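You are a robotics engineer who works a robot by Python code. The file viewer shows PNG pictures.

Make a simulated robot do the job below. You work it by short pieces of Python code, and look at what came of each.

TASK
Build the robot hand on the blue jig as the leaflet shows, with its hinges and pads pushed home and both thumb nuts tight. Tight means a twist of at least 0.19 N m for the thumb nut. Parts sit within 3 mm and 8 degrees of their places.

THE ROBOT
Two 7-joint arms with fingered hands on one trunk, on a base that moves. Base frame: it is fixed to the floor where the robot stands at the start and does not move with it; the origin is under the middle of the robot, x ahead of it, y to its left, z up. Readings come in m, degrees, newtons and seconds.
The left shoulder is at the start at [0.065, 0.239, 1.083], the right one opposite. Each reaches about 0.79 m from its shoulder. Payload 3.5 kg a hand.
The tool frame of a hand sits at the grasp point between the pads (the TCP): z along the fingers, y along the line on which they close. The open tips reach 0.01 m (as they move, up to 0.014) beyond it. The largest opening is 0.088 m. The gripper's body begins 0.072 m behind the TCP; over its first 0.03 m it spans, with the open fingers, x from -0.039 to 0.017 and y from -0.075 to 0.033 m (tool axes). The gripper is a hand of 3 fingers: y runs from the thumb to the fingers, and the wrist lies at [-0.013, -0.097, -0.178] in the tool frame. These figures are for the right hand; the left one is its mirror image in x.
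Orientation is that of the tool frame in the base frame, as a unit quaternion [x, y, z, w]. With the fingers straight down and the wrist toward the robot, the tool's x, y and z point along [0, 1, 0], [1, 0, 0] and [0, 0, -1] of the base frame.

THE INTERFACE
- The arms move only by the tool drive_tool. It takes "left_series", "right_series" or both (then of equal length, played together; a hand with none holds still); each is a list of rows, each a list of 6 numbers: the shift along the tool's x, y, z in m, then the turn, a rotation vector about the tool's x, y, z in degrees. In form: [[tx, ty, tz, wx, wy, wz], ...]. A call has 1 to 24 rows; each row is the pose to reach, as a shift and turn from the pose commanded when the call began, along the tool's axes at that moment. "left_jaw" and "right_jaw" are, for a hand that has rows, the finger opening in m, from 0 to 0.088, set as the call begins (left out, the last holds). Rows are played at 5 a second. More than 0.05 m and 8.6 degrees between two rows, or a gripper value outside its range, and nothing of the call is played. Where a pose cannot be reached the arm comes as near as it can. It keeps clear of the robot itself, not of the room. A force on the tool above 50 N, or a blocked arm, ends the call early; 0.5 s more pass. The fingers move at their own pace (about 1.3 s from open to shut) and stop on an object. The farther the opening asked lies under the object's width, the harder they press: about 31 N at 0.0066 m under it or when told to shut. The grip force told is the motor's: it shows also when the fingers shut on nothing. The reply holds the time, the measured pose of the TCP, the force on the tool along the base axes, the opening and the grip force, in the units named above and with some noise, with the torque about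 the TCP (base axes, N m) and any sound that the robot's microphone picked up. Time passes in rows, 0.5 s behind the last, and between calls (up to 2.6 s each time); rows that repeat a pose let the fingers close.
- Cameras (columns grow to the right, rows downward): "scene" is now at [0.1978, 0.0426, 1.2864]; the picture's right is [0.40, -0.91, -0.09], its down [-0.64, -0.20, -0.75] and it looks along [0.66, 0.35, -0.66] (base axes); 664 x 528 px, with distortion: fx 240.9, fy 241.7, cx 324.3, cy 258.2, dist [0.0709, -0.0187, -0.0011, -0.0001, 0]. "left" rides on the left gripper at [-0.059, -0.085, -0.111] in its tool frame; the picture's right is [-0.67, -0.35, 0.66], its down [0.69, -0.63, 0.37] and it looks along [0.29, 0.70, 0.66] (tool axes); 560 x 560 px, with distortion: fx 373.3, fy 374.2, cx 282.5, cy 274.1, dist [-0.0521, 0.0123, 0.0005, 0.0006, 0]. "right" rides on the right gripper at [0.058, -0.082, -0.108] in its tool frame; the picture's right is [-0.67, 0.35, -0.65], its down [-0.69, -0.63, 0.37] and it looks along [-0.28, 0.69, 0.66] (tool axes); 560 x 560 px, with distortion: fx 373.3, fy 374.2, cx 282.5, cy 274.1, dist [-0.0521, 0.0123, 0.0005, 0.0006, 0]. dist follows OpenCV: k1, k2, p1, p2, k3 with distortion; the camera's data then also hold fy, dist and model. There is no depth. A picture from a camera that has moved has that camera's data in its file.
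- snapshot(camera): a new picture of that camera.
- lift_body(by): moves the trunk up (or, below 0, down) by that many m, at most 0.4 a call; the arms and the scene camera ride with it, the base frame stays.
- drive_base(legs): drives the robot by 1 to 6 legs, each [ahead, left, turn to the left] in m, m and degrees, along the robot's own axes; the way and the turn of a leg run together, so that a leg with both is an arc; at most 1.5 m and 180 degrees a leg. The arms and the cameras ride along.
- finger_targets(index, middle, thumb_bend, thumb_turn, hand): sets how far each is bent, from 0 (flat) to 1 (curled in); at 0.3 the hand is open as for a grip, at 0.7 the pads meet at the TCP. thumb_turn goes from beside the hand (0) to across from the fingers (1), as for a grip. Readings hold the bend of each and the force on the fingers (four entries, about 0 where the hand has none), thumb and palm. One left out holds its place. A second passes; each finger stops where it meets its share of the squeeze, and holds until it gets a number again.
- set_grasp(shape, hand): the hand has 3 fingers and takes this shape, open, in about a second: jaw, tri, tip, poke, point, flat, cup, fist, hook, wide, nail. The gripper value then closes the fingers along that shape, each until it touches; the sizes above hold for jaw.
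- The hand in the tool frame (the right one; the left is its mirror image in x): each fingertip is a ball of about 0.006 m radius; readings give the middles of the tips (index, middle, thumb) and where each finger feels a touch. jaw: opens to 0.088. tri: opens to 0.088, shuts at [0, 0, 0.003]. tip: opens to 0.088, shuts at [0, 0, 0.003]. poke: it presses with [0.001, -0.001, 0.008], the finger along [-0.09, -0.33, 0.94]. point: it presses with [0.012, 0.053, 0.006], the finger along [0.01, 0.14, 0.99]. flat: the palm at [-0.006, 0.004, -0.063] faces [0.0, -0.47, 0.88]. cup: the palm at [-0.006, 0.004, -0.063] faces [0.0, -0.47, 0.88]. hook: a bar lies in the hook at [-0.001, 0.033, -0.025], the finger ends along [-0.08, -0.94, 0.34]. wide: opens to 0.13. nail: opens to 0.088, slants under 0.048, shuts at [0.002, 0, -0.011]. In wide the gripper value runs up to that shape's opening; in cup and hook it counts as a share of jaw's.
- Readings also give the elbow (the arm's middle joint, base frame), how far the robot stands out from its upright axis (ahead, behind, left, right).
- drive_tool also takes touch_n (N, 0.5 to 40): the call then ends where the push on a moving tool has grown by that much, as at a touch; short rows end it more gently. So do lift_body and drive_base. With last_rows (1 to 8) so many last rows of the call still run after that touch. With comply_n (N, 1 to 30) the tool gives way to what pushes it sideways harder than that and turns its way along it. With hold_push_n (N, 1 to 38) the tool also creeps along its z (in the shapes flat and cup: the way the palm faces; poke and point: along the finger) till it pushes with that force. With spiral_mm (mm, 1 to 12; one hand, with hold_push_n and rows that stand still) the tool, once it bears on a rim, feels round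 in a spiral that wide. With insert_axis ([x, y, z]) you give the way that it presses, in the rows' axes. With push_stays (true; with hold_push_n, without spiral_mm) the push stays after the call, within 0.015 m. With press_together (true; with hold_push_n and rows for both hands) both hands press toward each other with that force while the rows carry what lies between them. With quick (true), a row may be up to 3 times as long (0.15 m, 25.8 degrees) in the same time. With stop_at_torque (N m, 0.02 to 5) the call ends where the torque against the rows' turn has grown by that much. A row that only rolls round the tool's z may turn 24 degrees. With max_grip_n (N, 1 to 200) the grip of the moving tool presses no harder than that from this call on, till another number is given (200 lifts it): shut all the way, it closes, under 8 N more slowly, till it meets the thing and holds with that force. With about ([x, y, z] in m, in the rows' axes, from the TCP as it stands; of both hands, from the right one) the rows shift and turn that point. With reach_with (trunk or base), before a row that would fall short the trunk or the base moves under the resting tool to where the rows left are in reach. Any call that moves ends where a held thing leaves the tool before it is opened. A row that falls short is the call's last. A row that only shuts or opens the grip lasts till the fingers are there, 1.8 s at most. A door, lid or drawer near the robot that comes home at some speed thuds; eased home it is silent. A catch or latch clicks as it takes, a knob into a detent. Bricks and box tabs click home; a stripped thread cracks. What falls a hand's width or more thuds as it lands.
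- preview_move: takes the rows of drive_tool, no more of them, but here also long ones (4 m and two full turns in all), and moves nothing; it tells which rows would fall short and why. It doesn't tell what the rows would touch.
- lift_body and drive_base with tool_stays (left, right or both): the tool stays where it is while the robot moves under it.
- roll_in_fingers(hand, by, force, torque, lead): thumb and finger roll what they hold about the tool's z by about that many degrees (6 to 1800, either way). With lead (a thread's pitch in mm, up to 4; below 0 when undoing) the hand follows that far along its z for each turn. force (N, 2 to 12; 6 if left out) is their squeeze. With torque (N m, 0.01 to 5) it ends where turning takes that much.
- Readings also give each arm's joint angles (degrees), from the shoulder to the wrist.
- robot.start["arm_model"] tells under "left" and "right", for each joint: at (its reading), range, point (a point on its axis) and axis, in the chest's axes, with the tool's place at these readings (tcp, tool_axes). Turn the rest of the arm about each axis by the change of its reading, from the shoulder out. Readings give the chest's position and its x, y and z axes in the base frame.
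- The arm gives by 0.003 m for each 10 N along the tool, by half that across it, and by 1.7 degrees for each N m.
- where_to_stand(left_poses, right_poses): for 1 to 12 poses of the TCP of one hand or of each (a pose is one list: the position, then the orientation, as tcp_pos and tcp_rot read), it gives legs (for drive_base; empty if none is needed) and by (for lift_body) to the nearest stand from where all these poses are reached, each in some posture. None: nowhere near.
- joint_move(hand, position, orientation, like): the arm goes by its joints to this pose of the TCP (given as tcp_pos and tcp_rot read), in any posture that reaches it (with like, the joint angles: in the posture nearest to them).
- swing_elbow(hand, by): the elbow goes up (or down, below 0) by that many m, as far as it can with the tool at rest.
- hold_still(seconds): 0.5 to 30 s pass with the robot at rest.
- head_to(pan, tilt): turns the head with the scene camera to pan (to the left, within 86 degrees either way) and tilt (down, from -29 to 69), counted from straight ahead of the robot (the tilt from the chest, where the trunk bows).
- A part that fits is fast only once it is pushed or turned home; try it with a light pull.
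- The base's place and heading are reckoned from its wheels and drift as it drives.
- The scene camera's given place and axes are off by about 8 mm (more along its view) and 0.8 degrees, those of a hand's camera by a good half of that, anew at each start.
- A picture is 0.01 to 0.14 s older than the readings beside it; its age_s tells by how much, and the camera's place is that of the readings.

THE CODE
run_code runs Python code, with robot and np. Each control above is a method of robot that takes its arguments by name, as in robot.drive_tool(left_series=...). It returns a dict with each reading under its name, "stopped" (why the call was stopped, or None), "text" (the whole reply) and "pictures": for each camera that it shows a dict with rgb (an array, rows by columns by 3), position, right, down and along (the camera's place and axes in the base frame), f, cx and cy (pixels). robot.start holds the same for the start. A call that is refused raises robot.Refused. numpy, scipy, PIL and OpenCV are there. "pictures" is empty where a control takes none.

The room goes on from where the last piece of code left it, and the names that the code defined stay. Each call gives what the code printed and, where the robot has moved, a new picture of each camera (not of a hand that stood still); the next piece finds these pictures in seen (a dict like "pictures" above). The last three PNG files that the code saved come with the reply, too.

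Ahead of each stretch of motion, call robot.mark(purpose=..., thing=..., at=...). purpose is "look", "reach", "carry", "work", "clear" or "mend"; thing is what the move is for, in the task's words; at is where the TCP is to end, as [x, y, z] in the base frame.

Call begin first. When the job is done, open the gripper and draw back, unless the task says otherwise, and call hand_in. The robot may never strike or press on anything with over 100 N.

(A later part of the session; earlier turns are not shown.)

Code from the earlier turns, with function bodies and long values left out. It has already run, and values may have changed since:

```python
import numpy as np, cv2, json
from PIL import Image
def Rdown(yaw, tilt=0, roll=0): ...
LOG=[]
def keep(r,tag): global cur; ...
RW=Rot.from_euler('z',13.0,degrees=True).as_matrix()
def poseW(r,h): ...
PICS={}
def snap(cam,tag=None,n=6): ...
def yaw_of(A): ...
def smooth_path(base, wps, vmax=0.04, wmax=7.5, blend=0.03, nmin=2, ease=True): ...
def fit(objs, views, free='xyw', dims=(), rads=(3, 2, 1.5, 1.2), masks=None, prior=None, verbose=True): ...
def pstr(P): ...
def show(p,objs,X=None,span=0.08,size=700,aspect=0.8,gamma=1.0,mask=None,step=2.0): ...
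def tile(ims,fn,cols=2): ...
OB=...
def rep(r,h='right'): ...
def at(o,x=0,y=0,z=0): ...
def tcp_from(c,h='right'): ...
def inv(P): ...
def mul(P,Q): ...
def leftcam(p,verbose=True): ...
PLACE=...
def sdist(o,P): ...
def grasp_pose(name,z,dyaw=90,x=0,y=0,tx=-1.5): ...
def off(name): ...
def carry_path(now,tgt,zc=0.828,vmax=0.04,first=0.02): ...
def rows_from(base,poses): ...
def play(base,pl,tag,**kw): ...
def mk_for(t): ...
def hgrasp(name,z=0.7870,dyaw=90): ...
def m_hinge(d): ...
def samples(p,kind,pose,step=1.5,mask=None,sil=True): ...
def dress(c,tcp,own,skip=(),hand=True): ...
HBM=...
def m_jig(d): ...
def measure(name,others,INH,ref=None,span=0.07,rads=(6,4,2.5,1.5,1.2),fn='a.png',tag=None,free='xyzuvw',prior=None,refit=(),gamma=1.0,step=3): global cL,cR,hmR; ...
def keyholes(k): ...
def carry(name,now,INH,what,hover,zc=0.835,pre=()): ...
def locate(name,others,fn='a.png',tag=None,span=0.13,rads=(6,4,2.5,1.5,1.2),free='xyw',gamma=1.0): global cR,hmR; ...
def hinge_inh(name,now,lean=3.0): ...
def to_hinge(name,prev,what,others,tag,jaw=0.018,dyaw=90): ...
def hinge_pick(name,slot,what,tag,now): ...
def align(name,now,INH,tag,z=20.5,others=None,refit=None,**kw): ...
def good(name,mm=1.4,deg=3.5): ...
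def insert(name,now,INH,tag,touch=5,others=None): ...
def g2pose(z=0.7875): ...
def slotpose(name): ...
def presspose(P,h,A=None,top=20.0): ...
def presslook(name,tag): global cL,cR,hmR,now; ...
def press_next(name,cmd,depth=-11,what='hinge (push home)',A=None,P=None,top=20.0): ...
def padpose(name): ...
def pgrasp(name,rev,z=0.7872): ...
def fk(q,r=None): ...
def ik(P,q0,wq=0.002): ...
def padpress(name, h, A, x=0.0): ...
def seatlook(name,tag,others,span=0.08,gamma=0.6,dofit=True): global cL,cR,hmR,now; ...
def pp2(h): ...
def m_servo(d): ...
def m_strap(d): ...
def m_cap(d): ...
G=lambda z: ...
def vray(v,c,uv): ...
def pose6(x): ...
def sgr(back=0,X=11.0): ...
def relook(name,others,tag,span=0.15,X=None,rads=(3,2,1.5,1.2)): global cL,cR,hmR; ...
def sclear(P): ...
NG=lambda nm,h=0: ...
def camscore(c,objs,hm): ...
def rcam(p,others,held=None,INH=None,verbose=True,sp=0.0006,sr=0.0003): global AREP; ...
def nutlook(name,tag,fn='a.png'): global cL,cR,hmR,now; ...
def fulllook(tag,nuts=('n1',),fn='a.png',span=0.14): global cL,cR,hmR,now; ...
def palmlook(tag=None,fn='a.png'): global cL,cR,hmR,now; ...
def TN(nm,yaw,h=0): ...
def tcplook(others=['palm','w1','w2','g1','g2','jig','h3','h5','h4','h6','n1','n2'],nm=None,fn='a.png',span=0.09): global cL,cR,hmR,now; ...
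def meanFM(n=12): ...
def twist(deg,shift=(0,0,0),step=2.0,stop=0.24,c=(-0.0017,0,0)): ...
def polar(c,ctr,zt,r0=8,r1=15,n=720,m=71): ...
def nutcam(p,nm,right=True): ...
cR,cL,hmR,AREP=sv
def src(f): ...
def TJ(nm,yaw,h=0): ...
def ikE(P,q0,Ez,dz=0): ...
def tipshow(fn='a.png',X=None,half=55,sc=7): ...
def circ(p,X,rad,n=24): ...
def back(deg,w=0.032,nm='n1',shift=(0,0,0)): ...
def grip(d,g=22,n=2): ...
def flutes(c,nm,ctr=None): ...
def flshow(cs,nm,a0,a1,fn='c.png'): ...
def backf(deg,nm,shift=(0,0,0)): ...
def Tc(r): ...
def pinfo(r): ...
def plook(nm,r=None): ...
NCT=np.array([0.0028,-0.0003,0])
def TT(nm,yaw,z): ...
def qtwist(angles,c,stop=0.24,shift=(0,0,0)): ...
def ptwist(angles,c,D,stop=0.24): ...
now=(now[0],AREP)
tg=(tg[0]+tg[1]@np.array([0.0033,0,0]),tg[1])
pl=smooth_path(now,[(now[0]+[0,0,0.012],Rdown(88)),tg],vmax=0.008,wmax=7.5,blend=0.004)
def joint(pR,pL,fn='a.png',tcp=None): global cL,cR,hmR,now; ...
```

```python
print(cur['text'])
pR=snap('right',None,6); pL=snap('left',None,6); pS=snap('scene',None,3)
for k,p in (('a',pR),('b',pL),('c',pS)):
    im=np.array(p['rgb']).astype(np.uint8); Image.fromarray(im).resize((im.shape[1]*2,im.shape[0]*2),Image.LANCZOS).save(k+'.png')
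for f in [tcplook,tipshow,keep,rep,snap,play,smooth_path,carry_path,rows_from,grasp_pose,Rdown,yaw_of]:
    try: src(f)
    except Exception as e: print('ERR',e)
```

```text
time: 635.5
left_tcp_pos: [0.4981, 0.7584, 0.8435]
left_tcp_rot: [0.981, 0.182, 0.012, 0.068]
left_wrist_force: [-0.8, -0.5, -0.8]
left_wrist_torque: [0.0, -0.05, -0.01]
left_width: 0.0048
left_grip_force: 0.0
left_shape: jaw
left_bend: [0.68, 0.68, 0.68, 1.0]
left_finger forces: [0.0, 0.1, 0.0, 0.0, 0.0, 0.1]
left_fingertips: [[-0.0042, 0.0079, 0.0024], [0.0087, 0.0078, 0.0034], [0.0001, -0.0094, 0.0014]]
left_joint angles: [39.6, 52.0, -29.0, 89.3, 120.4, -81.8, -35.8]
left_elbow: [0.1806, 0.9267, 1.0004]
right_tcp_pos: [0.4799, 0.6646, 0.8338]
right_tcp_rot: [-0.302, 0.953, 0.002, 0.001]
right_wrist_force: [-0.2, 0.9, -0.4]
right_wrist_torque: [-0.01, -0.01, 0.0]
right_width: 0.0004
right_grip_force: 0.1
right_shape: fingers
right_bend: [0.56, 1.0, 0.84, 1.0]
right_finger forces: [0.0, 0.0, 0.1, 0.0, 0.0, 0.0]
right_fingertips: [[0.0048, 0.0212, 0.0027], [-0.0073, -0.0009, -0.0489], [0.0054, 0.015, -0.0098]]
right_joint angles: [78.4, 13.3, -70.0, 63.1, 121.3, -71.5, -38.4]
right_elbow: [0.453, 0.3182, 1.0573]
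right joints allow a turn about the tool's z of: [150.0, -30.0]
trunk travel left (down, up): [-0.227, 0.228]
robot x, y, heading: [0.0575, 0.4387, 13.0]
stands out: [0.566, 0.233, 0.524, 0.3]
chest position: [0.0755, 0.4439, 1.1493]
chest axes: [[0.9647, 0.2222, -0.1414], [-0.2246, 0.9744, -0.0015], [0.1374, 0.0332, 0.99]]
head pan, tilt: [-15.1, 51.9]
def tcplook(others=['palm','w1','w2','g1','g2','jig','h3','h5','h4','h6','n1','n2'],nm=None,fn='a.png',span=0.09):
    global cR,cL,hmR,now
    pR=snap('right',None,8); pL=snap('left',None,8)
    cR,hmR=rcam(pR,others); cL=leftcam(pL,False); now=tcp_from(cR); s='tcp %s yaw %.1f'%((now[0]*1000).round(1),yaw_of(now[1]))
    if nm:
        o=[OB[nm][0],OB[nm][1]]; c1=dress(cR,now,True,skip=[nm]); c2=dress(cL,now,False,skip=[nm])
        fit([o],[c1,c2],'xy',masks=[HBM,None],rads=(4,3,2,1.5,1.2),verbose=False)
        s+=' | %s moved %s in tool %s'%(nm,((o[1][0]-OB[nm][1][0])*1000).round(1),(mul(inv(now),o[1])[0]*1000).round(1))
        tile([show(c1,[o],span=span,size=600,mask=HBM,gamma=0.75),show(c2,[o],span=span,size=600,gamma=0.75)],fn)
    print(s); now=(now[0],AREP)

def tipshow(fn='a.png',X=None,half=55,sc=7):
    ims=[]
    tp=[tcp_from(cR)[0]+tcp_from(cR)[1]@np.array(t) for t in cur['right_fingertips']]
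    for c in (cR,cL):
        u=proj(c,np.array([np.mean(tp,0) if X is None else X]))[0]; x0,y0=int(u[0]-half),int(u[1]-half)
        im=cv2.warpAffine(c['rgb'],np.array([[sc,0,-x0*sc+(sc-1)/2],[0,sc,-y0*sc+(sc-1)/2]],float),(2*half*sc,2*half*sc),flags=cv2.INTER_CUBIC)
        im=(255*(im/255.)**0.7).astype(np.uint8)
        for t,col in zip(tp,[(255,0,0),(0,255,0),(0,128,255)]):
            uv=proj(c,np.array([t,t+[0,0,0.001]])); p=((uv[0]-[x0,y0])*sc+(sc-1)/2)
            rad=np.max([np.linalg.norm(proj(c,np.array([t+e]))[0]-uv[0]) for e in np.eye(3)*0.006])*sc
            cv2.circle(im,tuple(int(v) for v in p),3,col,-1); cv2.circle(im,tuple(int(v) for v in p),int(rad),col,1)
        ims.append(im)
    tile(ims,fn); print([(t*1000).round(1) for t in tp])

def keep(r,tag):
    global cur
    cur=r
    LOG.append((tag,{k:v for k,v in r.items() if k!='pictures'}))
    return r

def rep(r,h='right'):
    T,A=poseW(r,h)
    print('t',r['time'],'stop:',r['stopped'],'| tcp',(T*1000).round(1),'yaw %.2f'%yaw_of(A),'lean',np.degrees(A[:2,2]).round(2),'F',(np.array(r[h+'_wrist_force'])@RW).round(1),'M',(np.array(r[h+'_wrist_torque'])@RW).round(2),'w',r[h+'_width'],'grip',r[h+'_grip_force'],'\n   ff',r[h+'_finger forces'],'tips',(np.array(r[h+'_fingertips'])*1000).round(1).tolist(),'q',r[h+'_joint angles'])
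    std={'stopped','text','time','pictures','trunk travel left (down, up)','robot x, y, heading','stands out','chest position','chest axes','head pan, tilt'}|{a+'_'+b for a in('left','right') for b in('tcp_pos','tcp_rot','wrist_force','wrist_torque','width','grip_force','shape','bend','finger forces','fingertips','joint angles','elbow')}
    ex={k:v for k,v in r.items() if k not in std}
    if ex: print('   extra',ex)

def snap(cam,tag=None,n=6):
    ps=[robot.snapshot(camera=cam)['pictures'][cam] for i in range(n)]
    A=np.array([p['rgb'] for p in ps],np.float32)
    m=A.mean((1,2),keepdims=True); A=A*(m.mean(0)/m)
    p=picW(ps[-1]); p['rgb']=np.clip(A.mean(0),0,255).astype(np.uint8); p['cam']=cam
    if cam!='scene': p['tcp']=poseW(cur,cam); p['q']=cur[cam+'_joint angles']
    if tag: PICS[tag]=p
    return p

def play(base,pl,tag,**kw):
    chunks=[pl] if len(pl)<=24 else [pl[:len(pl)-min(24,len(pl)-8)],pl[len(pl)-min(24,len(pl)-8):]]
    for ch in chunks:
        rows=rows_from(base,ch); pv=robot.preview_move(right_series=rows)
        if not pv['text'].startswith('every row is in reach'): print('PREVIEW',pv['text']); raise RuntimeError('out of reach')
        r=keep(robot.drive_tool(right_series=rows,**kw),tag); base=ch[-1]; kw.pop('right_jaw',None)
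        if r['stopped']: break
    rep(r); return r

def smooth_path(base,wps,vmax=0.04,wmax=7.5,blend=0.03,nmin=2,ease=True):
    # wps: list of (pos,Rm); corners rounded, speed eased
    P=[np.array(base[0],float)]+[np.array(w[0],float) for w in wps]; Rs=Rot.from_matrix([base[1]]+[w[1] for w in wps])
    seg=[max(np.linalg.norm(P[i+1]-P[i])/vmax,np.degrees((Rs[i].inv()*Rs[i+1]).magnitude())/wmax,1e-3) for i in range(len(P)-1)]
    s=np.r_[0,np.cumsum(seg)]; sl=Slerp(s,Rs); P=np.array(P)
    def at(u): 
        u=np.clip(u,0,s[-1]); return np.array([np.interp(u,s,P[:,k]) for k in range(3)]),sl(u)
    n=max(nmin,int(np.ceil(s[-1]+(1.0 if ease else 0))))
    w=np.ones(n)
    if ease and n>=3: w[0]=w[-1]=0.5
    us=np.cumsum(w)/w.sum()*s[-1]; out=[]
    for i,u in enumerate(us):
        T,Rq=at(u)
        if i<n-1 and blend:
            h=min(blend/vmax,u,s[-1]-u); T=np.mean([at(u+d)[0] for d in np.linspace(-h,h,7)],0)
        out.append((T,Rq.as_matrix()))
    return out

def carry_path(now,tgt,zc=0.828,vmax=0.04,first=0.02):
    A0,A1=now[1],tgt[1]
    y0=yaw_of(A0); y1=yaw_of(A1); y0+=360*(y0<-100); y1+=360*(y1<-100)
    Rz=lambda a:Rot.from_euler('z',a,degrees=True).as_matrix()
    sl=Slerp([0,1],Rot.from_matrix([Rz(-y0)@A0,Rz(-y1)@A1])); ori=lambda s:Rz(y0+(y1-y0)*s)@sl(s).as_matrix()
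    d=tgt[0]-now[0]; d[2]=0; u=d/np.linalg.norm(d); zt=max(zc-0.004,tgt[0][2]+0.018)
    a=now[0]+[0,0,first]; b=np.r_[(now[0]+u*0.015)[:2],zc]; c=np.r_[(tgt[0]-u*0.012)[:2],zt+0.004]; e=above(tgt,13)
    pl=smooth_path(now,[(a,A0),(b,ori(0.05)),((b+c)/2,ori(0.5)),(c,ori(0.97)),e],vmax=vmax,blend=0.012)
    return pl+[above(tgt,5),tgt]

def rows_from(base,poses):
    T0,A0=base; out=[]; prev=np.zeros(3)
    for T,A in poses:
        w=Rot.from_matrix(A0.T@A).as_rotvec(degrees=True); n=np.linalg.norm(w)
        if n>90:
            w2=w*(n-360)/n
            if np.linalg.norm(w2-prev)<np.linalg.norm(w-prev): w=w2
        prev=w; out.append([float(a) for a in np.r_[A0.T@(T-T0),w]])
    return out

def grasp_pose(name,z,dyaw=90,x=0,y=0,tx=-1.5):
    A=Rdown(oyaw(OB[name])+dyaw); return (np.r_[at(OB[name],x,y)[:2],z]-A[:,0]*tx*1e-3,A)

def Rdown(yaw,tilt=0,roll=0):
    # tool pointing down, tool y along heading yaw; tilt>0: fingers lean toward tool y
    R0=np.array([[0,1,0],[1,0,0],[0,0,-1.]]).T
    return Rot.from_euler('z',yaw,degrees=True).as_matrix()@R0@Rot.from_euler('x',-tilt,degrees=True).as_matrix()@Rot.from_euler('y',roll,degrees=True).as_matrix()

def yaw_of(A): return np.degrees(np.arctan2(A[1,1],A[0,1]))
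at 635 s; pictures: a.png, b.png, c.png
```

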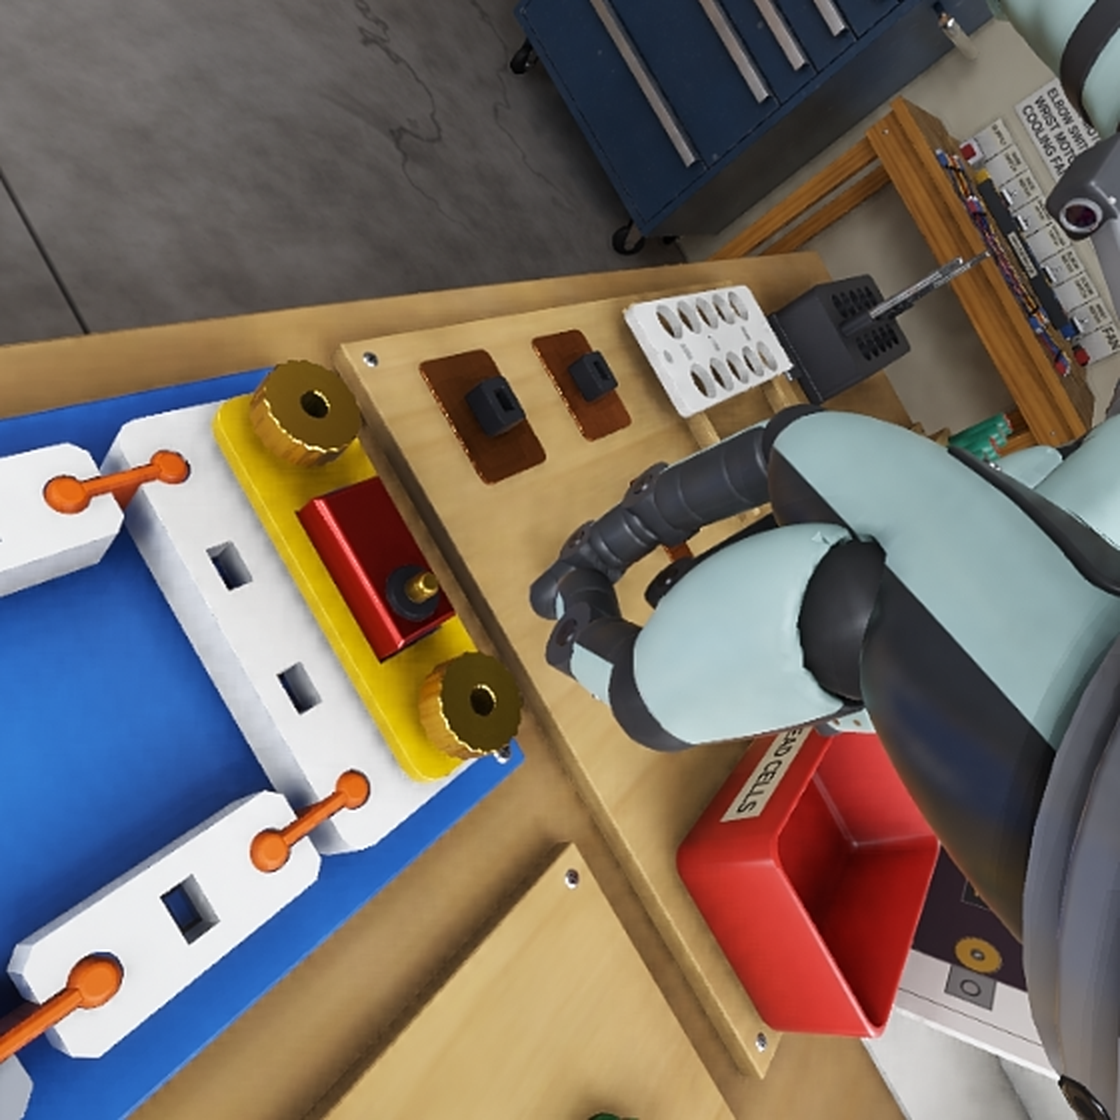

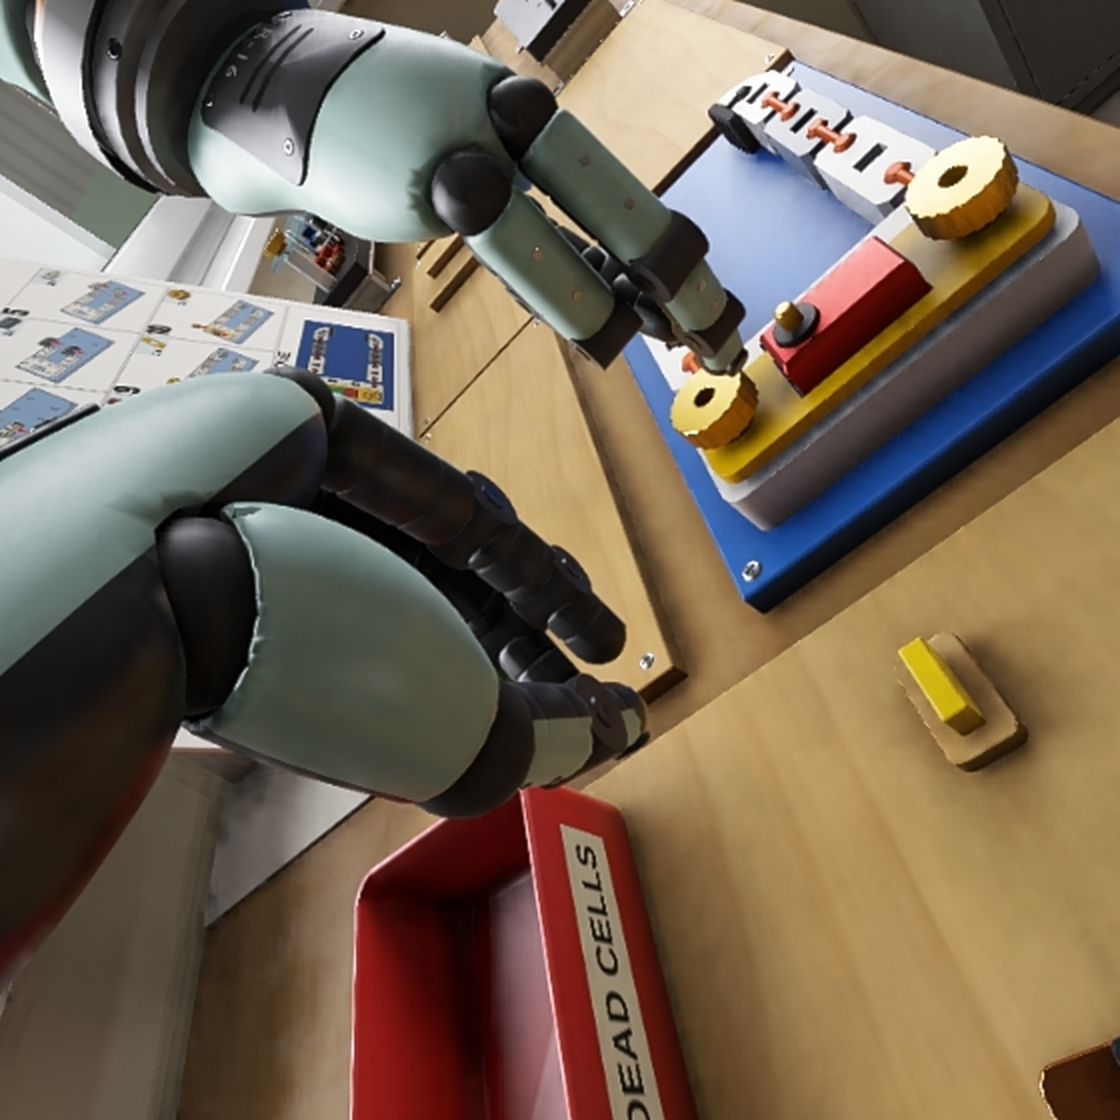

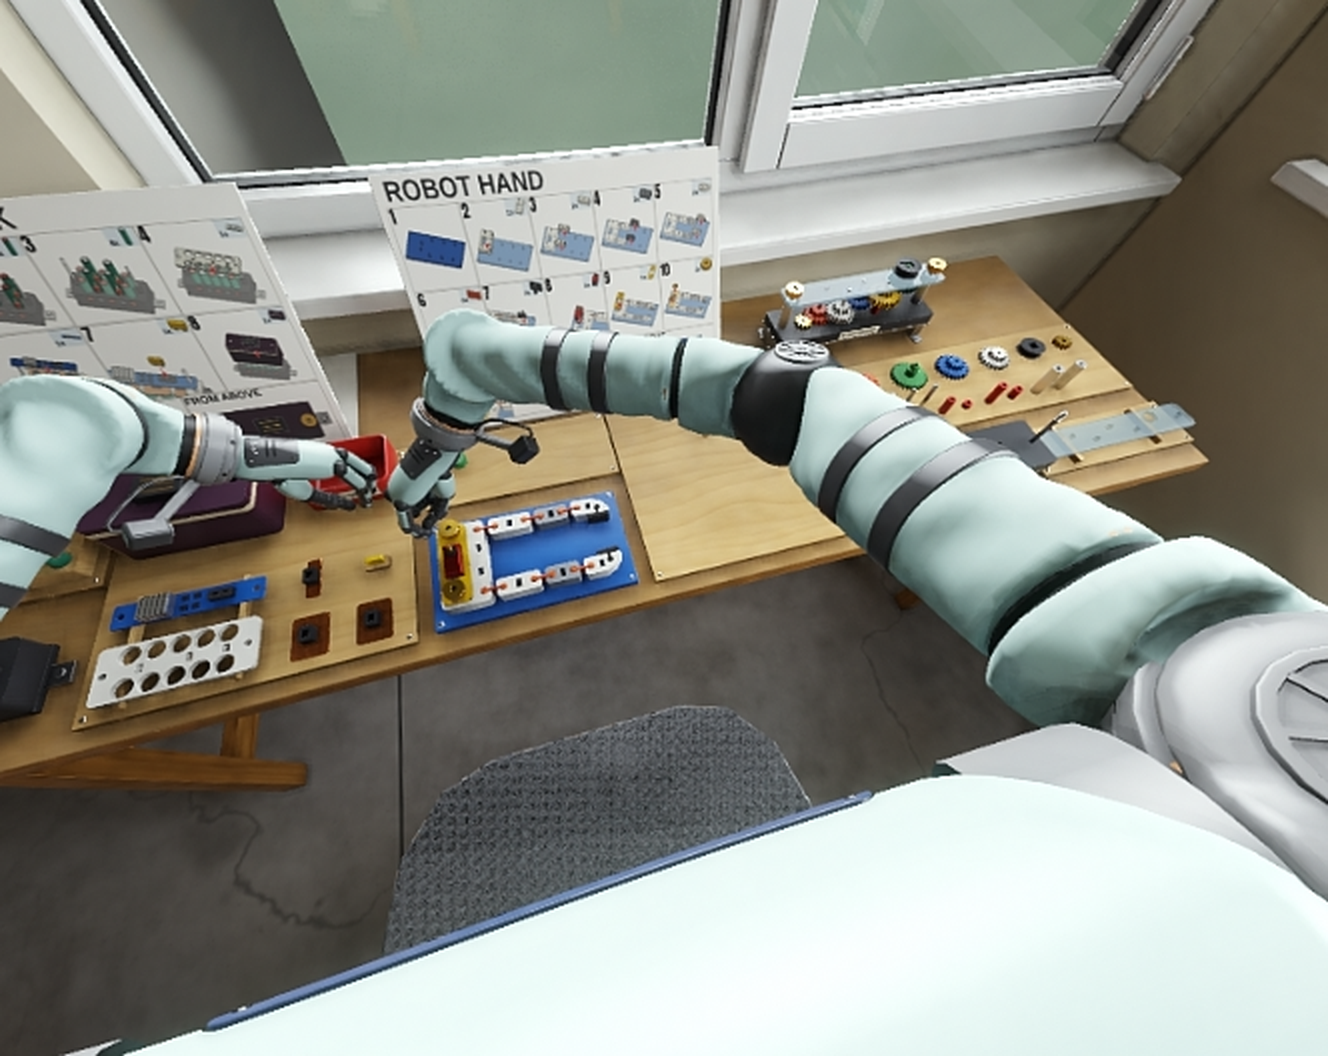

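```python
i0=[i for i,(t,r) in enumerate(LOG) if r.get('time',0)>440][0]
for i,(t,r) in enumerate(LOG[i0:],i0):
    try:
        T,A=poseW(r,'right'); F=A.T@(np.array(r['right_wrist_force'])@RW); M=A.T@(np.array(r['right_wrist_torque'])@RW)
        ex=[l for l in r['text'].split('\n') if any(k in l for k in('roll','stopped','sound','Stopped','stroke'))]
        print(i,t,r['time'],(T*1000).round(1),'yaw %.0f'%yaw_of(A),r['right_shape'],'w',r['right_width'],'g',r['right_grip_force'],'F',F.round(1),'M',M.round(2),ex)
    except Exception as e: print(i,t,e)
```

```text
[-0.03 -0.01 -0.1 ] []
150 ease 524.8 [462.  123.7 810.8] yaw 112 fingers w 0.0445 g 0.0 F [ 0.6 -0.2 -0.9] M [-0.02 -0.    0.04] []
151 up 525.3 [459.8 124.  811.6] yaw 112 fingers w 0.0436 g 0.1 F [ 0.5  0.2 -0.2] M [-0.01  0.03  0.01] []
152 squeeze 526.5 [462.7 120.6 814.9] yaw 112 fingers w 0.0281 g 17.6 F [ 1.  -7.5 -5.3] M [-0.06 -0.04 -0.09] []
153 142 527.8 [461.8 123.2 812.9] yaw 112 fingers w 0.044 g 0.0 F [ 1.2  0.2 -0.5] M [ 0.03  0.01 -0.01] []
154 to n1 529.8 [384.9 121.6 814.2] yaw 127 jaw w 0.0351 g 0.1 F [ 0.2  0.2 -0.1] M [ 0.02 -0.02 -0.01] []
155 elbow 530.6 [384.8 121.1 814.2] yaw 127 jaw w 0.035 g 0.0 F [ 0.  -1.2  0.4] M [-0.02 -0.01  0.01] []
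156 centre n1 531.5 [382.3 123.3 811.1] yaw 127 jaw w 0.026 g 0.0 F [-0.4 -0.  -1.1] M [0.01 0.   0.  ] []
157 grip n1 532.4 [382.3 123.  810.9] yaw 127 jaw w 0.0148 g 15.4 F [-0.   0.4  0.3] M [-0.03 -0.   -0.03] []
158 twist 533.9 [381.8 124.6 809.6] yaw 107 jaw w 0.0133 g 21.7 F [-2.  -2.2 -1.9] M [ 0.04  0.01 -0.08] []
159 twist 535.2 [381.9 124.8 809.8] yaw 91 jaw w 0.0127 g 22.4 F [-3.8 -1.6 -0.2] M [ 0.06  0.02 -0.01] []
160 twist 536.4 [381.8 124.2 809.6] yaw 70 jaw w 0.0122 g 21.5 F [-0.3 -0.  -2. ] M [-0.04  0.01 -0.07] []
161 back 538.8 [382.4 124.1 811.1] yaw 122 jaw w 0.0322 g 0.0 F [-0.8  0.6  0.1] M [-0.04 -0.01 -0.02] []
162 grip 539.7 [382.7 124.  810.8] yaw 122 jaw w 0.0163 g 1.2 F [-0.2  1.1 -1. ] M [ 0.02 -0.01 -0.03] []
163 twist 541.2 [383.4 122.8 810. ] yaw 102 jaw w 0.0136 g 21.9 F [ 1.   2.2 -0.5] M [ 0.    0.   -0.07] []
164 twist 543.0 [383.2 122.7 810.1] yaw 70 jaw w 0.014 g 22.1 F [ 2.2  1.1 -0.1] M [-0.02  0.   -0.04] []
165 back 545.6 [382.  123.2 811.6] yaw 127 jaw w 0.0343 g 0.1 F [0.2 0.4 0.6] M [ 0.01  0.02 -0.01] []
166 grip 547.1 [383.5 122.6 810. ] yaw 127 jaw w 0.0185 g 16.8 F [ 0.  -0.9  0.8] M [-0.01  0.03  0.  ] []
167 twist 549.0 [383.2 122.9 809.6] yaw 99 jaw w 0.0162 g 24.3 F [-0.5 -1.  -1.7] M [-0.03 -0.03 -0.11] []
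168 twist 550.2 [383.6 122.9 809.8] yaw 84 jaw w 0.0144 g 24.2 F [-1.6 -2.8  0.3] M [ 0.02  0.01 -0.07] []
169 twist 551.2 [383.6 122.7 809.6] yaw 75 jaw w 0.0145 g 23.6 F [-2.3 -3.7 -1.7] M [-0.01 -0.02 -0.09] []
170 back 554.1 [384.8 124.1 810.3] yaw 127 jaw w 0.0332 g 0.0 F [0.4 0.5 0.5] M [ 0.02 -0.01 -0.03] []
171 grip 554.9 [383.9 122.6 810.4] yaw 127 jaw w 0.021 g 0.1 F [ 0.2  0.4 -0.4] M [-0.04 -0.02  0.02] []
172 twist 556.8 [384.3 122.6 810. ] yaw 97 jaw w 0.014 g 25.1 F [-2.6 -0.4 -0.6] M [-0.02 -0.03 -0.09] []
173 twist 558.3 [383.9 122.1 810. ] yaw 72 jaw w 0.0141 g 25.7 F [-3.1  1.2  0.6] M [-0.03 -0.03 -0.12] []
174 back 561.1 [382.3 122.5 809.5] yaw 127 jaw w 0.0324 g 0.0 F [ 0.1 -0.7 -0. ] M [ 0.04  0.   -0.01] []
175 grip 561.9 [383.3 123.3 809.7] yaw 127 jaw w 0.0209 g 0.1 F [ 0.9 -0.5  0.1] M [-0.01  0.02  0.01] []
176 twist 563.7 [383.7 122.9 810.1] yaw 97 jaw w 0.0128 g 26.3 F [-1.8  0.2  0.5] M [-0.03  0.01 -0.09] []
177 thumb on 564.6 [388.  122.1 809.5] yaw 97 fingers w 0.0137 g 22.7 F [-9.  -4.8  0.7] M [-0.04 -0.   -0.18] []
178 open 565.8 [383.8 123.  812.1] yaw 97 fingers w 0.0314 g 0.1 F [-0.  -0.2 -0.8] M [0.03 0.01 0.  ] []
179 back 566.8 [383.4 123.9 811.4] yaw 126 fingers w 0.0311 g 0.1 F [ 0.  -0.7  0.4] M [-0.01  0.01 -0.02] []
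180 grip 567.9 [380.4 123.8 808.3] yaw 126 jaw w 0.0174 g 16.1 F [-1.1  2.1 -1.8] M [ 0.01  0.   -0.04] []
181 twist 569.4 [377.6 122.5 808.5] yaw 106 jaw w 0.0122 g 24.7 F [ 6.9  2.4 -0.4] M [-0.04  0.05 -0.13] []
182 thumb on 570.2 [380.1 122.5 810.2] yaw 106 fingers w 0.0095 g 21.4 F [1.7 2.8 0. ] M [-0.07 -0.04 -0.1 ] []
183 open 571.2 [381.2 121.9 809.3] yaw 106 fingers w 0.0334 g 0.0 F [0.7 0.3 0.2] M [ 0.02  0.01 -0.01] []
184 up 572.1 [380.9 124.  835.1] yaw 115 fingers w 0.0319 g 0.0 F [ 0.7 -0.6  0.2] M [ 0.   -0.    0.02] []
185 tip 573.0 [381. 124. 835.] yaw 115 tip w 0.0777 g 0.1 F [ 0.2  0.4 -0.2] M [ 0.03 -0.01  0.01] []
186 down n1 587.5 [386.5 122.9 808.4] yaw 115 tip w 0.0354 g 11.2 F [-0.  -0.9  0.6] M [ 0.01  0.01 -0.02] []
187 pinch 588.8 [383.4 122.5 807.6] yaw 115 tip w 0.0214 g 31.4 F [ 9.3 -1.9 -0. ] M [ 0.01 -0.01 -0.04] []
188 open 590.6 [382.7 123.4 807.7] yaw 115 tip w 0.0287 g 0.0 F [0.6 0.2 0.2] M [0.02 0.02 0.  ] []
189 centre 591.3 [384.4 123.5 810.9] yaw 115 tip w 0.0329 g 0.1 F [ 0.1 -0.  -0.6] M [0.04 0.   0.  ] []
190 pinch 593.1 [384.3 123.5 811. ] yaw 115 tip w 0.0189 g 9.4 F [-0.4 -0.2 -0.2] M [-0.   -0.01  0.02] []
191 twist 594.4 [384.  123.7 811.3] yaw 99 tip w 0.0183 g 12.6 F [-1.1  0.8  0.2] M [ 0.04  0.02 -0.05] []
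192 lower tips 595.3 [387.  124.7 809.5] yaw 99 tip w 0.0196 g 20.1 F [-0.8 -2.7 -5.5] M [0.01 0.02 0.03] []
193 shift 595.8 [387.6 123.4 810.4] yaw 99 tip w 0.0172 g 24.1 F [ 2.3  1.  -1.9] M [-0.01 -0.04 -0.16] []
194 thumb on 596.7 [388.4 125.1 810.3] yaw 99 fingers w 0.0139 g 18.8 F [-1.6  2.5 -0.5] M [-0.03 -0.08 -0.14] []
195 twist 598.0 [389.6 123.1 809.8] yaw 81 fingers w 0.0144 g 19.5 F [ 1.8 -0.6 -1.4] M [-0.05  0.02 -0.25] []
196 twist 599.1 [388.4 121.9 808.5] yaw 71 fingers w 0.0144 g 20.8 F [ 0.6 -0.1 -0.1] M [-0.05 -0.02 -0.22] []
197 twist 600.3 [390.  125.4 810.4] yaw 61 fingers w 0.001 g 6.6 F [ 0.5 14.6 -2.8] M [0.02 0.03 0.04] []
198 index off 601.6 [389.3 120.5 808.7] yaw 61 fingers w 0.0019 g 0.0 F [0.  0.1 1. ] M [-0.02  0.02  0.01] []
199 up 602.4 [390.4 121.  829.8] yaw 64 fingers w 0.0026 g 0.1 F [-0.4  0.7  0.1] M [-0.01  0.    0.01] []
200 to n2 605.0 [466.  125.8 810.1] yaw 124 tip w 0.0338 g 0.0 F [ 0.1  0.  -0.3] M [-0.    0.01  0.04] []
201 pinch 607.1 [466.2 125.1 809.3] yaw 124 tip w 0.0172 g 12.5 F [-2.   1.6 -0.4] M [-0.01 -0.01  0.04] []
202 ease 608.0 [467.  126.2 809.7] yaw 124 tip w 0.0191 g 5.2 F [-5.   0.5 -0.2] M [-0.02  0.03  0.05] []
203 thumb on 608.9 [466.7 126.1 809.8] yaw 124 fingers w 0.0165 g 3.4 F [-3.2  0.4  0.2] M [-0.01 -0.03 -0.03] []
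204 squeeze 610.1 [464.5 125.6 809.8] yaw 124 fingers w 0.0173 g 3.9 F [ 1.8  1.1 -0.1] M [-0.02  0.04  0.1 ] ['stopped in row 2 (right hand): the held thing left the tool; the commanded pose is now the measured one']
205 shift 610.8 [466.9 126.  810.3] yaw 124 fingers w 0.0166 g 4.3 F [ 2.2 -0.3  0. ] M [ 0.03  0.03 -0.01] []
206 squeeze 611.7 [466.4 126.2 810.7] yaw 124 fingers w 0.0144 g 9.5 F [ 5.7 -1.9 -2.8] M [0.04 0.06 0.05] []
207 open 613.3 [467.3 126.8 810.2] yaw 124 tip w 0.0332 g 0.1 F [-0.1  0.9  0.3] M [0.04 0.   0.02] []
208 centre 613.8 [465.4 124.3 810.5] yaw 124 tip w 0.0331 g 0.1 F [-0.1 -0.2  0.4] M [-0.01 -0.03  0.02] []
209 pinch 615.7 [465.2 124.5 810.3] yaw 124 tip w 0.0145 g 25.0 F [ 0.3  1.2 -0.3] M [-0.01 -0.01  0.01] []
210 shift 616.2 [465.4 125.1 808.1] yaw 124 tip w 0.0146 g 24.5 F [ 5.4 -0.5 -1.2] M [-0.08  0.05 -0.07] []
211 thumb on 617.2 [470.2 128.  809.6] yaw 124 fingers w 0.011 g 22.4 F [-14.4  -1.   -1.4] M [-0.07 -0.03 -0.14] []
212 open 618.8 [464.7 124.6 810.4] yaw 124 tip w 0.0329 g 0.2 F [ 0.2 -0.8  0.6] M [-0.04  0.02 -0.  ] []
213 pinch 620.7 [464.7 124.7 810.5] yaw 124 tip w 0.0158 g 26.5 F [-1.8  1.5  1.1] M [-0.02  0.01  0.02] []
214 twist 622.0 [467.3 125.5 811.1] yaw 109 tip w 0.015 g 25.8 F [-7.1 -0.3 -0.4] M [ 0.02 -0.01 -0.01] []
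215 open 624.1 [463.6 123.7 811.1] yaw 109 tip w 0.0352 g 0.0 F [-0.6 -0.2 -0.5] M [-0.01  0.02 -0.01] []
216 pinch 626.2 [464.1 124.7 809.5] yaw 109 tip w 0.0166 g 25.5 F [-5.9  1.5 -1.1] M [-0.06  0.01  0.05] []
217 twist 627.3 [464.2 124.5 809.4] yaw 77 tip w 0.0151 g 26.4 F [-5.5  6.8 -0.4] M [-0.1   0.07 -0.16] []
218 back 630.0 [461.7 124.3 810.8] yaw 115 tip w 0.0333 g 0.1 F [-0.3 -0.3  0.8] M [-0.01 -0.02  0.01] []
219 pinch 631.6 [461.9 123.4 810.1] yaw 115 tip w 0.0167 g 24.7 F [ 1.6 -0.6 -0. ] M [ 0.    0.01 -0.09] []
220 twist 632.7 [454.9 128.5 810.8] yaw 85 tip w 0.0136 g 24.5 F [ 7.9  5.3 -0.1] M [0.05 0.03 0.  ] []
221 index off 633.9 [459.5 125.2 809.7] yaw 85 fingers w 0.0004 g 0.0 F [-0.4 -0.6 -0.2] M [-0.03 -0.03 -0.02] []
222 up 635.5 [462.3 124.9 833.8] yaw 112 fingers w 0.0004 g 0.1 F [-0.4  0.8  0.4] M [ 0.01 -0.   -0.  ] []
at 635 s; pictures: none, as the robot has not moved
```

```python
for i,(t,r) in enumerate(LOG[:150]):
    if i<100: continue
    try:
        T,A=poseW(r,'right'); F=A.T@(np.array(r['right_wrist_force'])@RW); M=A.T@(np.array(r['right_wrist_torque'])@RW)
        ex=[l for l in r['text'].split('\n') if any(k in l for k in('rolled','stopped','sound','Stopped','stroke'))]
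        print(i,t,r['time'],(T*1000).round(1),'yaw %.0f'%yaw_of(A),r['right_shape'],'w',r['right_width'],'g',r['right_grip_force'],'F',F.round(1),'M',M.round(2),ex)
    except Exception as e: print(i,t,e)
```

```text
100 thumb out 250.8 [454.2 -57.8 798. ] yaw -4 fingers w 0.0259 g 1.2 F [ 0.1 -0.  -1.4] M [-0.   -0.01  0.02] []
101 press p2 252.9 [453.5 -55.1 800.2] yaw 0 wide w 0.0 g 20.2 F [ -1.7   3.9 -25.2] M [-0.03  0.14  0.04] []
102 to servo 255.9 [ 563.3 -338.6  821.4] yaw 58 wide w 0.0336 g 0.0 F [ 0.5 -0.6 -0.9] M [ 0.01 -0.03 -0.01] []
103 down servo 256.8 [ 569.2 -336.3  799.6] yaw 58 wide w 0.0336 g 0.1 F [ 0.3 -0.3 -0.7] M [ 0.01 -0.01  0.02] []
104 carry servo 262.5 [423.2 125.9 823.1] yaw 91 wide w 0.0172 g 14.0 F [ 1.1 -1.6  0.2] M [ 0.01 -0.01  0.02] []
105 align servo 263.2 [421.5 122.3 822.3] yaw 91 wide w 0.0172 g 14.1 F [ 0.3 -0.5  0.5] M [ 0.02 -0.01  0.02] []
106 down 265.1 [423.5 124.1 802.1] yaw 91 wide w 0.0172 g 14.2 F [ 0.4 -1.8  0.3] M [ 0.07 -0.02  0.  ] []
107 to strap 270.3 [570.6  16.7 804. ] yaw -2 wide w 0.0434 g 0.1 F [ 0.2  0.1 -0. ] M [ 0.01 -0.01  0.  ] []
108 nail 271.2 [570.8  16.6 804.3] yaw -2 nail w 0.0862 g 0.0 F [-0.3 -0.8 -0.4] M [ 0.01  0.03 -0.  ] []
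109 down strap 272.5 [570.4  16.7 784.2] yaw -2 nail w 0.0423 g 0.2 F [ 0.2  0.4 -1.5] M [-0.    0.   -0.01] []
110 touch board 274.5 [574.9  20.3 765.5] yaw -2 nail w 0.0436 g 0.1 F [-0.1  0.1 -1.1] M [-0.05  0.01 -0.01] ["stopped in row 6 (right hand): the force on the tool changed by as much as was asked; the commanded pose now lies on the row's line, as far along as the tool got"]
111 shut nails 275.4 [572.9  19.7 764.7] yaw -2 nail w 0.0304 g 5.0 F [-0.3 -0.6 -0.7] M [0.02 0.01 0.02] []
112 lift strap 276.3 [570.6  17.8 776.7] yaw -2 nail w 0.028 g 5.0 F [-0.8  0.1  0.5] M [ 0.02 -0.03 -0.01] []
113 carry strap 280.1 [433.  116.  842.8] yaw 87 nail w 0.0153 g 0.1 F [-0.6 -1.   0.8] M [-0.01  0.02 -0.02] ['stopped in row 17 (right hand): the held thing left the tool; the commanded pose is now the measured one']
114 jaw 281.4 [433.1 116.3 842.6] yaw 87 jaw w 0.0788 g 0.0 F [ 0.3  0.1 -1. ] M [0. 0. 0.] []
115 over strap 283.3 [446.4 113.6 830.6] yaw 102 jaw w 0.0485 g 0.1 F [-1.  -0.1 -0.8] M [ 0.   -0.    0.02] []
116 down to strap 284.5 [442.6 117.5 813.1] yaw 101 jaw w 0.0485 g 0.1 F [-0.7 -0.   0.9] M [ 0.02  0.01 -0.  ] []
117 close strap 285.3 [441.6 118.5 812.4] yaw 101 jaw w 0.031 g 9.8 F [ 0.9 -0.5  0.9] M [ 0.02 -0.01  0.  ] []
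118 level strap 287.5 [412.3 125.  819.7] yaw 91 jaw w 0.0305 g 9.6 F [0.6 0.2 0.5] M [-0.03 -0.03 -0.01] []
119 align strap 288.5 [413.  125.5 813.4] yaw 92 jaw w 0.0305 g 10.1 F [-0.2  0.5  0.1] M [-0.   -0.03 -0.03] []
120 down 290.4 [412.6 122.5 801. ] yaw 92 jaw w 0.0305 g 10.7 F [ 0.3  0.6 -0.4] M [ 0.01 -0.02 -0.  ] []
121 to n1 295.4 [ 401.5 -190.3  804.5] yaw 97 jaw w 0.0445 g 0.0 F [ 0.1 -0.3 -0.2] M [ 0.03 -0.02  0.01] []
122 tip 296.3 [ 401.4 -190.5  804.7] yaw 97 tip w 0.0846 g 0.1 F [-0.8  0.2 -0.4] M [ 0.02  0.03 -0.02] []
123 down n1 297.6 [ 403.9 -189.6  780.6] yaw 97 tip w 0.0371 g 0.1 F [ 0.5  0.1 -0.6] M [-0.03 -0.02  0.01] []
124 carry n1 302.0 [383.8 121.6 821.1] yaw 97 tip w 0.02 g 10.2 F [0.2 0.2 1.5] M [0.   0.02 0.03] []
125 align n1 302.7 [384.8 124.5 818.5] yaw 97 tip w 0.02 g 9.7 F [1.  0.5 0. ] M [-0.01  0.02  0.02] []
126 down 304.6 [385.5 124.1 812. ] yaw 97 tip w 0.0207 g 5.6 F [-0.2  0.2  0.4] M [ 0.03 -0.03  0.01] ["stopped in row 7 (right hand): the force on the tool changed by as much as was asked; the commanded pose now lies on the row's line, as far along as the tool got"]
127 roll 327.1 [383.3 123.6 811.4] yaw 97 tip w 0.025 g 0.1 F [-0.2  0.5 -0.4] M [-0.02  0.06 -0.03] ['fingers rolled: 358.0', 'strokes: 11']
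128 roll 380.9 [384.4 123.5 808. ] yaw 97 tip w 0.0195 g 0.1 F [-0.4  0.3  0.4] M [-0.01  0.02  0.01] ['fingers rolled: 952.0', 'strokes: 26']
129 unroll 401.9 [384.4 123.6 808.1] yaw 97 tip w 0.0205 g 0.0 F [ 0.4 -0.2  0.1] M [-0.05 -0.03  0.01] ['fingers rolled: -260.0', 'strokes: 9']
130 to n2 406.4 [ 534.7 -128.9  805.7] yaw 97 tip w 0.0344 g 0.0 F [ 0.1 -0.4 -0.9] M [-0.    0.01 -0.01] []
131 down n2 407.4 [ 537.1 -126.2  780.3] yaw 97 tip w 0.0344 g 0.0 F [-0.1 -0.8  0.2] M [ 0.   -0.03 -0.03] []
132 carry n2 411.3 [466.3 124.9 823.8] yaw 97 tip w 0.0207 g 9.9 F [0.3 1.1 0.4] M [-0.03 -0.03 -0.01] []
133 align n2 412.2 [462.3 123.2 819.8] yaw 97 tip w 0.021 g 10.1 F [-0.2 -0.2  0.2] M [-0.01  0.02  0.  ] []
134 down 414.3 [462.7 122.9 813.6] yaw 97 tip w 0.0212 g 10.2 F [-0.   0.  -1.3] M [-0.01  0.03 -0.01] ["stopped in row 7 (right hand): the force on the tool changed by as much as was asked; the commanded pose now lies on the row's line, as far along as the tool got"]
135 roll 473.6 [464.2 122.2 810.2] yaw 97 tip w 0.0285 g 0.0 F [-1.1  0.  -0.5] M [-0.01  0.04  0.  ] ['fingers rolled: 1309.0', 'strokes: 30']
136 roll 498.3 [463.8 123.4 807.5] yaw 98 tip w 0.02 g 8.6 F [0.2 0.3 0.2] M [-0.01 -0.01 -0.01] ['fingers rolled: 247.0', 'strokes: 8', 'stopped: the arm has no room for the strokes']
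137 tighten n2 505.1 [467.7 121.2 808. ] yaw 61 tip w 0.0146 g 27.9 F [-8.4  0.9  0.3] M [-0.07 -0.04 -0.1 ] []
138 open 507.0 [467.5 121.3 808. ] yaw 61 tip w 0.0382 g 0.1 F [-0.3  0.5  0. ] M [-0.02  0.01  0.  ] []
139 up 509.3 [457.1 126.  836.4] yaw 112 tip w 0.0379 g 0.0 F [ 1.1 -0.7 -1.2] M [ 0.01 -0.01 -0.  ] []
140 jaw 510.2 [457.1 126.3 836.8] yaw 112 jaw w 0.0862 g 0.0 F [ 0.5 -0.9  0.1] M [-0.02  0.02  0.01] []
141 down n2 512.0 [461.4 122.6 811.8] yaw 104 jaw w 0.0353 g 0.1 F [ 0.8  0.9 -0.8] M [ 0.02 -0.01  0.02] []
142 grip n2 513.1 [461.7 122.4 810.1] yaw 104 jaw w 0.0169 g 23.4 F [ 2.2 -1.   0.8] M [-0.03  0.01 -0.01] []
143 twist 515.0 [458.9 124.3 810.3] yaw 90 jaw w 0.0146 g 23.8 F [ 1.3 -2.  -0.7] M [ 0.01 -0.01 -0.11] []
144 twist 517.1 [459.4 129.7 811.6] yaw 78 jaw w 0.0094 g 19.4 F [ 6.   6.8 -1.4] M [-0.    0.02 -0.03] []
145 fingers off 518.2 [460.4 123.8 811.5] yaw 78 fingers w 0.0001 g 0.0 F [-0.1 -0.  -1.1] M [-0.05 -0.01 -0.02] []
146 up 520.1 [461.7 120.3 830.8] yaw 112 fingers w 0.0001 g 0.1 F [-0.9  0.2  0.2] M [ 0.01 -0.    0.04] []
147 pair 521.1 [461.6 120.5 830.7] yaw 112 fingers w 0.0463 g 0.1 F [0.2 0.3 0.2] M [0.01 0.03 0.01] []
148 down n2 522.5 [462.8 124.  810.4] yaw 112 fingers w 0.0464 g 0.1 F [-0.5  0.7 -0. ] M [-0.02 -0.03 -0.02] []
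149 squeeze 523.8 [461.9 123.5 810.5] yaw 112 fingers w 0.0319 g 11.8 F [ 0.1 -4.6 -1.7] M [-0.03 -0.01 -0.1 ] []
at 635 s; pictures: none, as the robot has not moved
```

```python
for i in (127,128,135,136,137):
    t,r=LOG[i]
    print(i,t,[l for l in r['text'].split('\n') if not l.startswith('left_') and not l.startswith('chest')])
print(NCT, OB['n2'][1][0], OB['n1'][1][0], OB['cap'][1][0], PLACE.keys())
print(pstr(poseW(cur,'right')), pstr(now))
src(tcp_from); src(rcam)
```

```text
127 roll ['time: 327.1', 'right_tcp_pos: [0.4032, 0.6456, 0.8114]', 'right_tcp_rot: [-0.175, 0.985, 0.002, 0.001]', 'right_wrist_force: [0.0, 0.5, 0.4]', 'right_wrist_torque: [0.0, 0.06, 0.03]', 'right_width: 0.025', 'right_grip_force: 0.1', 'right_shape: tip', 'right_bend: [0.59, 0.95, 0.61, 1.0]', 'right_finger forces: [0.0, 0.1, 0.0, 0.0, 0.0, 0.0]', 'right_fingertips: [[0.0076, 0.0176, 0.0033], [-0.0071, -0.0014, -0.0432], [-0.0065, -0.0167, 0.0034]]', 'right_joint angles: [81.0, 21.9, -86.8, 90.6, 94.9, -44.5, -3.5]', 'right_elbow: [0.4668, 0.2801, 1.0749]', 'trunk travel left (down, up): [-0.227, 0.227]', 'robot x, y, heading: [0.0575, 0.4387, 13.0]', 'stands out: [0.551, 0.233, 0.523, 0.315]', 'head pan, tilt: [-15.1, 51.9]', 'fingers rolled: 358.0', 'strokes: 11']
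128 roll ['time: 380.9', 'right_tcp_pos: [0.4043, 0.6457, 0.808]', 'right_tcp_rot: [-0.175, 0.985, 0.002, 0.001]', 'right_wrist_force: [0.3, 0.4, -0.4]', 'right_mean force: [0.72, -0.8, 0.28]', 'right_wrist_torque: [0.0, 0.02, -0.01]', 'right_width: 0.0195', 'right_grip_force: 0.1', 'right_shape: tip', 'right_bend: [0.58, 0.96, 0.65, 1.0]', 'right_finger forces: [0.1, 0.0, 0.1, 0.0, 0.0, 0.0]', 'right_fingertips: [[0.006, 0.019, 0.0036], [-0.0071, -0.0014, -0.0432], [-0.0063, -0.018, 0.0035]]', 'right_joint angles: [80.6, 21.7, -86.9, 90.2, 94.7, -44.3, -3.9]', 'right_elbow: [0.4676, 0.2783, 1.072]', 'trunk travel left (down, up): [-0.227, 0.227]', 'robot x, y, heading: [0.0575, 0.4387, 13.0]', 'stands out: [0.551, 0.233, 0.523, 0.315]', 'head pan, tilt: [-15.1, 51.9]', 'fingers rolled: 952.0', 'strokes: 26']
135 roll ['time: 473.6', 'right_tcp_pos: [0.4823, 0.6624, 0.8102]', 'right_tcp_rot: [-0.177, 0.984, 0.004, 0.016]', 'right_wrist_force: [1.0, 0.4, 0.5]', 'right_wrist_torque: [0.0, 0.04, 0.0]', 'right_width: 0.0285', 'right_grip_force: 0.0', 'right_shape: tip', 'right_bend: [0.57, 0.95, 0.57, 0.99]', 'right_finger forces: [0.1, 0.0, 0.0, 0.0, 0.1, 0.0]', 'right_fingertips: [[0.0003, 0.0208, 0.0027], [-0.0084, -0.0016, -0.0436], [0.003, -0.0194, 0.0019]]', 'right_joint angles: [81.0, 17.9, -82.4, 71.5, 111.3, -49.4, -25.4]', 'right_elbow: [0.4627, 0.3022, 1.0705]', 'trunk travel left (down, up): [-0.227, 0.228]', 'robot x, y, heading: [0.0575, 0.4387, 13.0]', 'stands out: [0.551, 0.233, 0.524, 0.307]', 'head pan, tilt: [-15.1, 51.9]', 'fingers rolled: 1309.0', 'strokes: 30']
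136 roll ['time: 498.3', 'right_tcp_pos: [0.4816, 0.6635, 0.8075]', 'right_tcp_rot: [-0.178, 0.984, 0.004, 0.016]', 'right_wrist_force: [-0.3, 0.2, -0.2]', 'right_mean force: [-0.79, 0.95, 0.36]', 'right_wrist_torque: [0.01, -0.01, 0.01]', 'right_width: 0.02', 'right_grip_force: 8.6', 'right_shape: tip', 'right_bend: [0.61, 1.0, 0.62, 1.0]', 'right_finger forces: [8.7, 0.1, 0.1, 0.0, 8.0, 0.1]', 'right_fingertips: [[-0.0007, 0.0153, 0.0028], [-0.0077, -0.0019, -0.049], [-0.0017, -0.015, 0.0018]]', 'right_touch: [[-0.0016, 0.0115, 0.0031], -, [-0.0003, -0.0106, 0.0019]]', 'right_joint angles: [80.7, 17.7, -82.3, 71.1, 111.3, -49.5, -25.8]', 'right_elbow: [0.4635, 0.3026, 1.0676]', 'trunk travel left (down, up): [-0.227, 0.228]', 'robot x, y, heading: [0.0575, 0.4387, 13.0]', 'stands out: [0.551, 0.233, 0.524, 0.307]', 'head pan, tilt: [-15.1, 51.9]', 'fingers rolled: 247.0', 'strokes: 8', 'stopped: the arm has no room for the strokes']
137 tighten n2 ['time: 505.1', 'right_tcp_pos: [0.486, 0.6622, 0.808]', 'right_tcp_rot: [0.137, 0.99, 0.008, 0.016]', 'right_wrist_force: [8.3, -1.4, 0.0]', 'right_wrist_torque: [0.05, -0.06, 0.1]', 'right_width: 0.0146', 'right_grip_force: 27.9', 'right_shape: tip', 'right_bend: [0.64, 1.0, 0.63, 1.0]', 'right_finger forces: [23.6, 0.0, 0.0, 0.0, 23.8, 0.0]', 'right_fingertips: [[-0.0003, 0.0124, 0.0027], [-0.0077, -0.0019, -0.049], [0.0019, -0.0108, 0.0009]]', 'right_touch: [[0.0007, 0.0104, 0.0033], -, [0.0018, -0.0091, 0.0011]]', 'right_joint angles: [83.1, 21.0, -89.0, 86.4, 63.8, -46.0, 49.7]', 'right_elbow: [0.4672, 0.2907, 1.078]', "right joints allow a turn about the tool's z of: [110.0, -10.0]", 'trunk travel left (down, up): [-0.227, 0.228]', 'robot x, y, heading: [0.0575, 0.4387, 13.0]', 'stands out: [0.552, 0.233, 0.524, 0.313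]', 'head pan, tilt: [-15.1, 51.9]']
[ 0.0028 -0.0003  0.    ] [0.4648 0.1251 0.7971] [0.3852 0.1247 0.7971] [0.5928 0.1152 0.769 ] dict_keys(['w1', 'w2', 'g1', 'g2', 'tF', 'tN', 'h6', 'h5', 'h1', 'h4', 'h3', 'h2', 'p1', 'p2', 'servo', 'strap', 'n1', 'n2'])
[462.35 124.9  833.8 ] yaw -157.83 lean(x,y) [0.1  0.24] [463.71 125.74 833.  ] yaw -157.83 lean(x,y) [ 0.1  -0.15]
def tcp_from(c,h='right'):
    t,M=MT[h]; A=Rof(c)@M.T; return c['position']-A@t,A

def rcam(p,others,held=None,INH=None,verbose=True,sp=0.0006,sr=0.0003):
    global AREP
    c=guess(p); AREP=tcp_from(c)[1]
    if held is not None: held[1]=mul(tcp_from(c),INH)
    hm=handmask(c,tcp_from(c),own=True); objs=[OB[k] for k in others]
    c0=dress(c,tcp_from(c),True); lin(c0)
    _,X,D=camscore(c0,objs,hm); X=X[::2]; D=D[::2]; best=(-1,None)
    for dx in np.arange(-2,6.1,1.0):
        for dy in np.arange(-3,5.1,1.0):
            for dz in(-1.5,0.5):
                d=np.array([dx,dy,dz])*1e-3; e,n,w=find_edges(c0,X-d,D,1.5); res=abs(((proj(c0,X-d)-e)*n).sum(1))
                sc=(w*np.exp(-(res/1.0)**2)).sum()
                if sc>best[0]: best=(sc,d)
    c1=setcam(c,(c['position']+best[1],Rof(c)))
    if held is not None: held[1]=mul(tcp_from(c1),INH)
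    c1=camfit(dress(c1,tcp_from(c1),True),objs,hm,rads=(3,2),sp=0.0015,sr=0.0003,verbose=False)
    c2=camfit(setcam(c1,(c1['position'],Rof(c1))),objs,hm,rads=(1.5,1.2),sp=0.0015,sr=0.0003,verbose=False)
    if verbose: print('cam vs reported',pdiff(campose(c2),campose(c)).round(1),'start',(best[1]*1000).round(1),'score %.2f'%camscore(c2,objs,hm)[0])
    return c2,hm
at 635 s; pictures: none, as the robot has not moved
```

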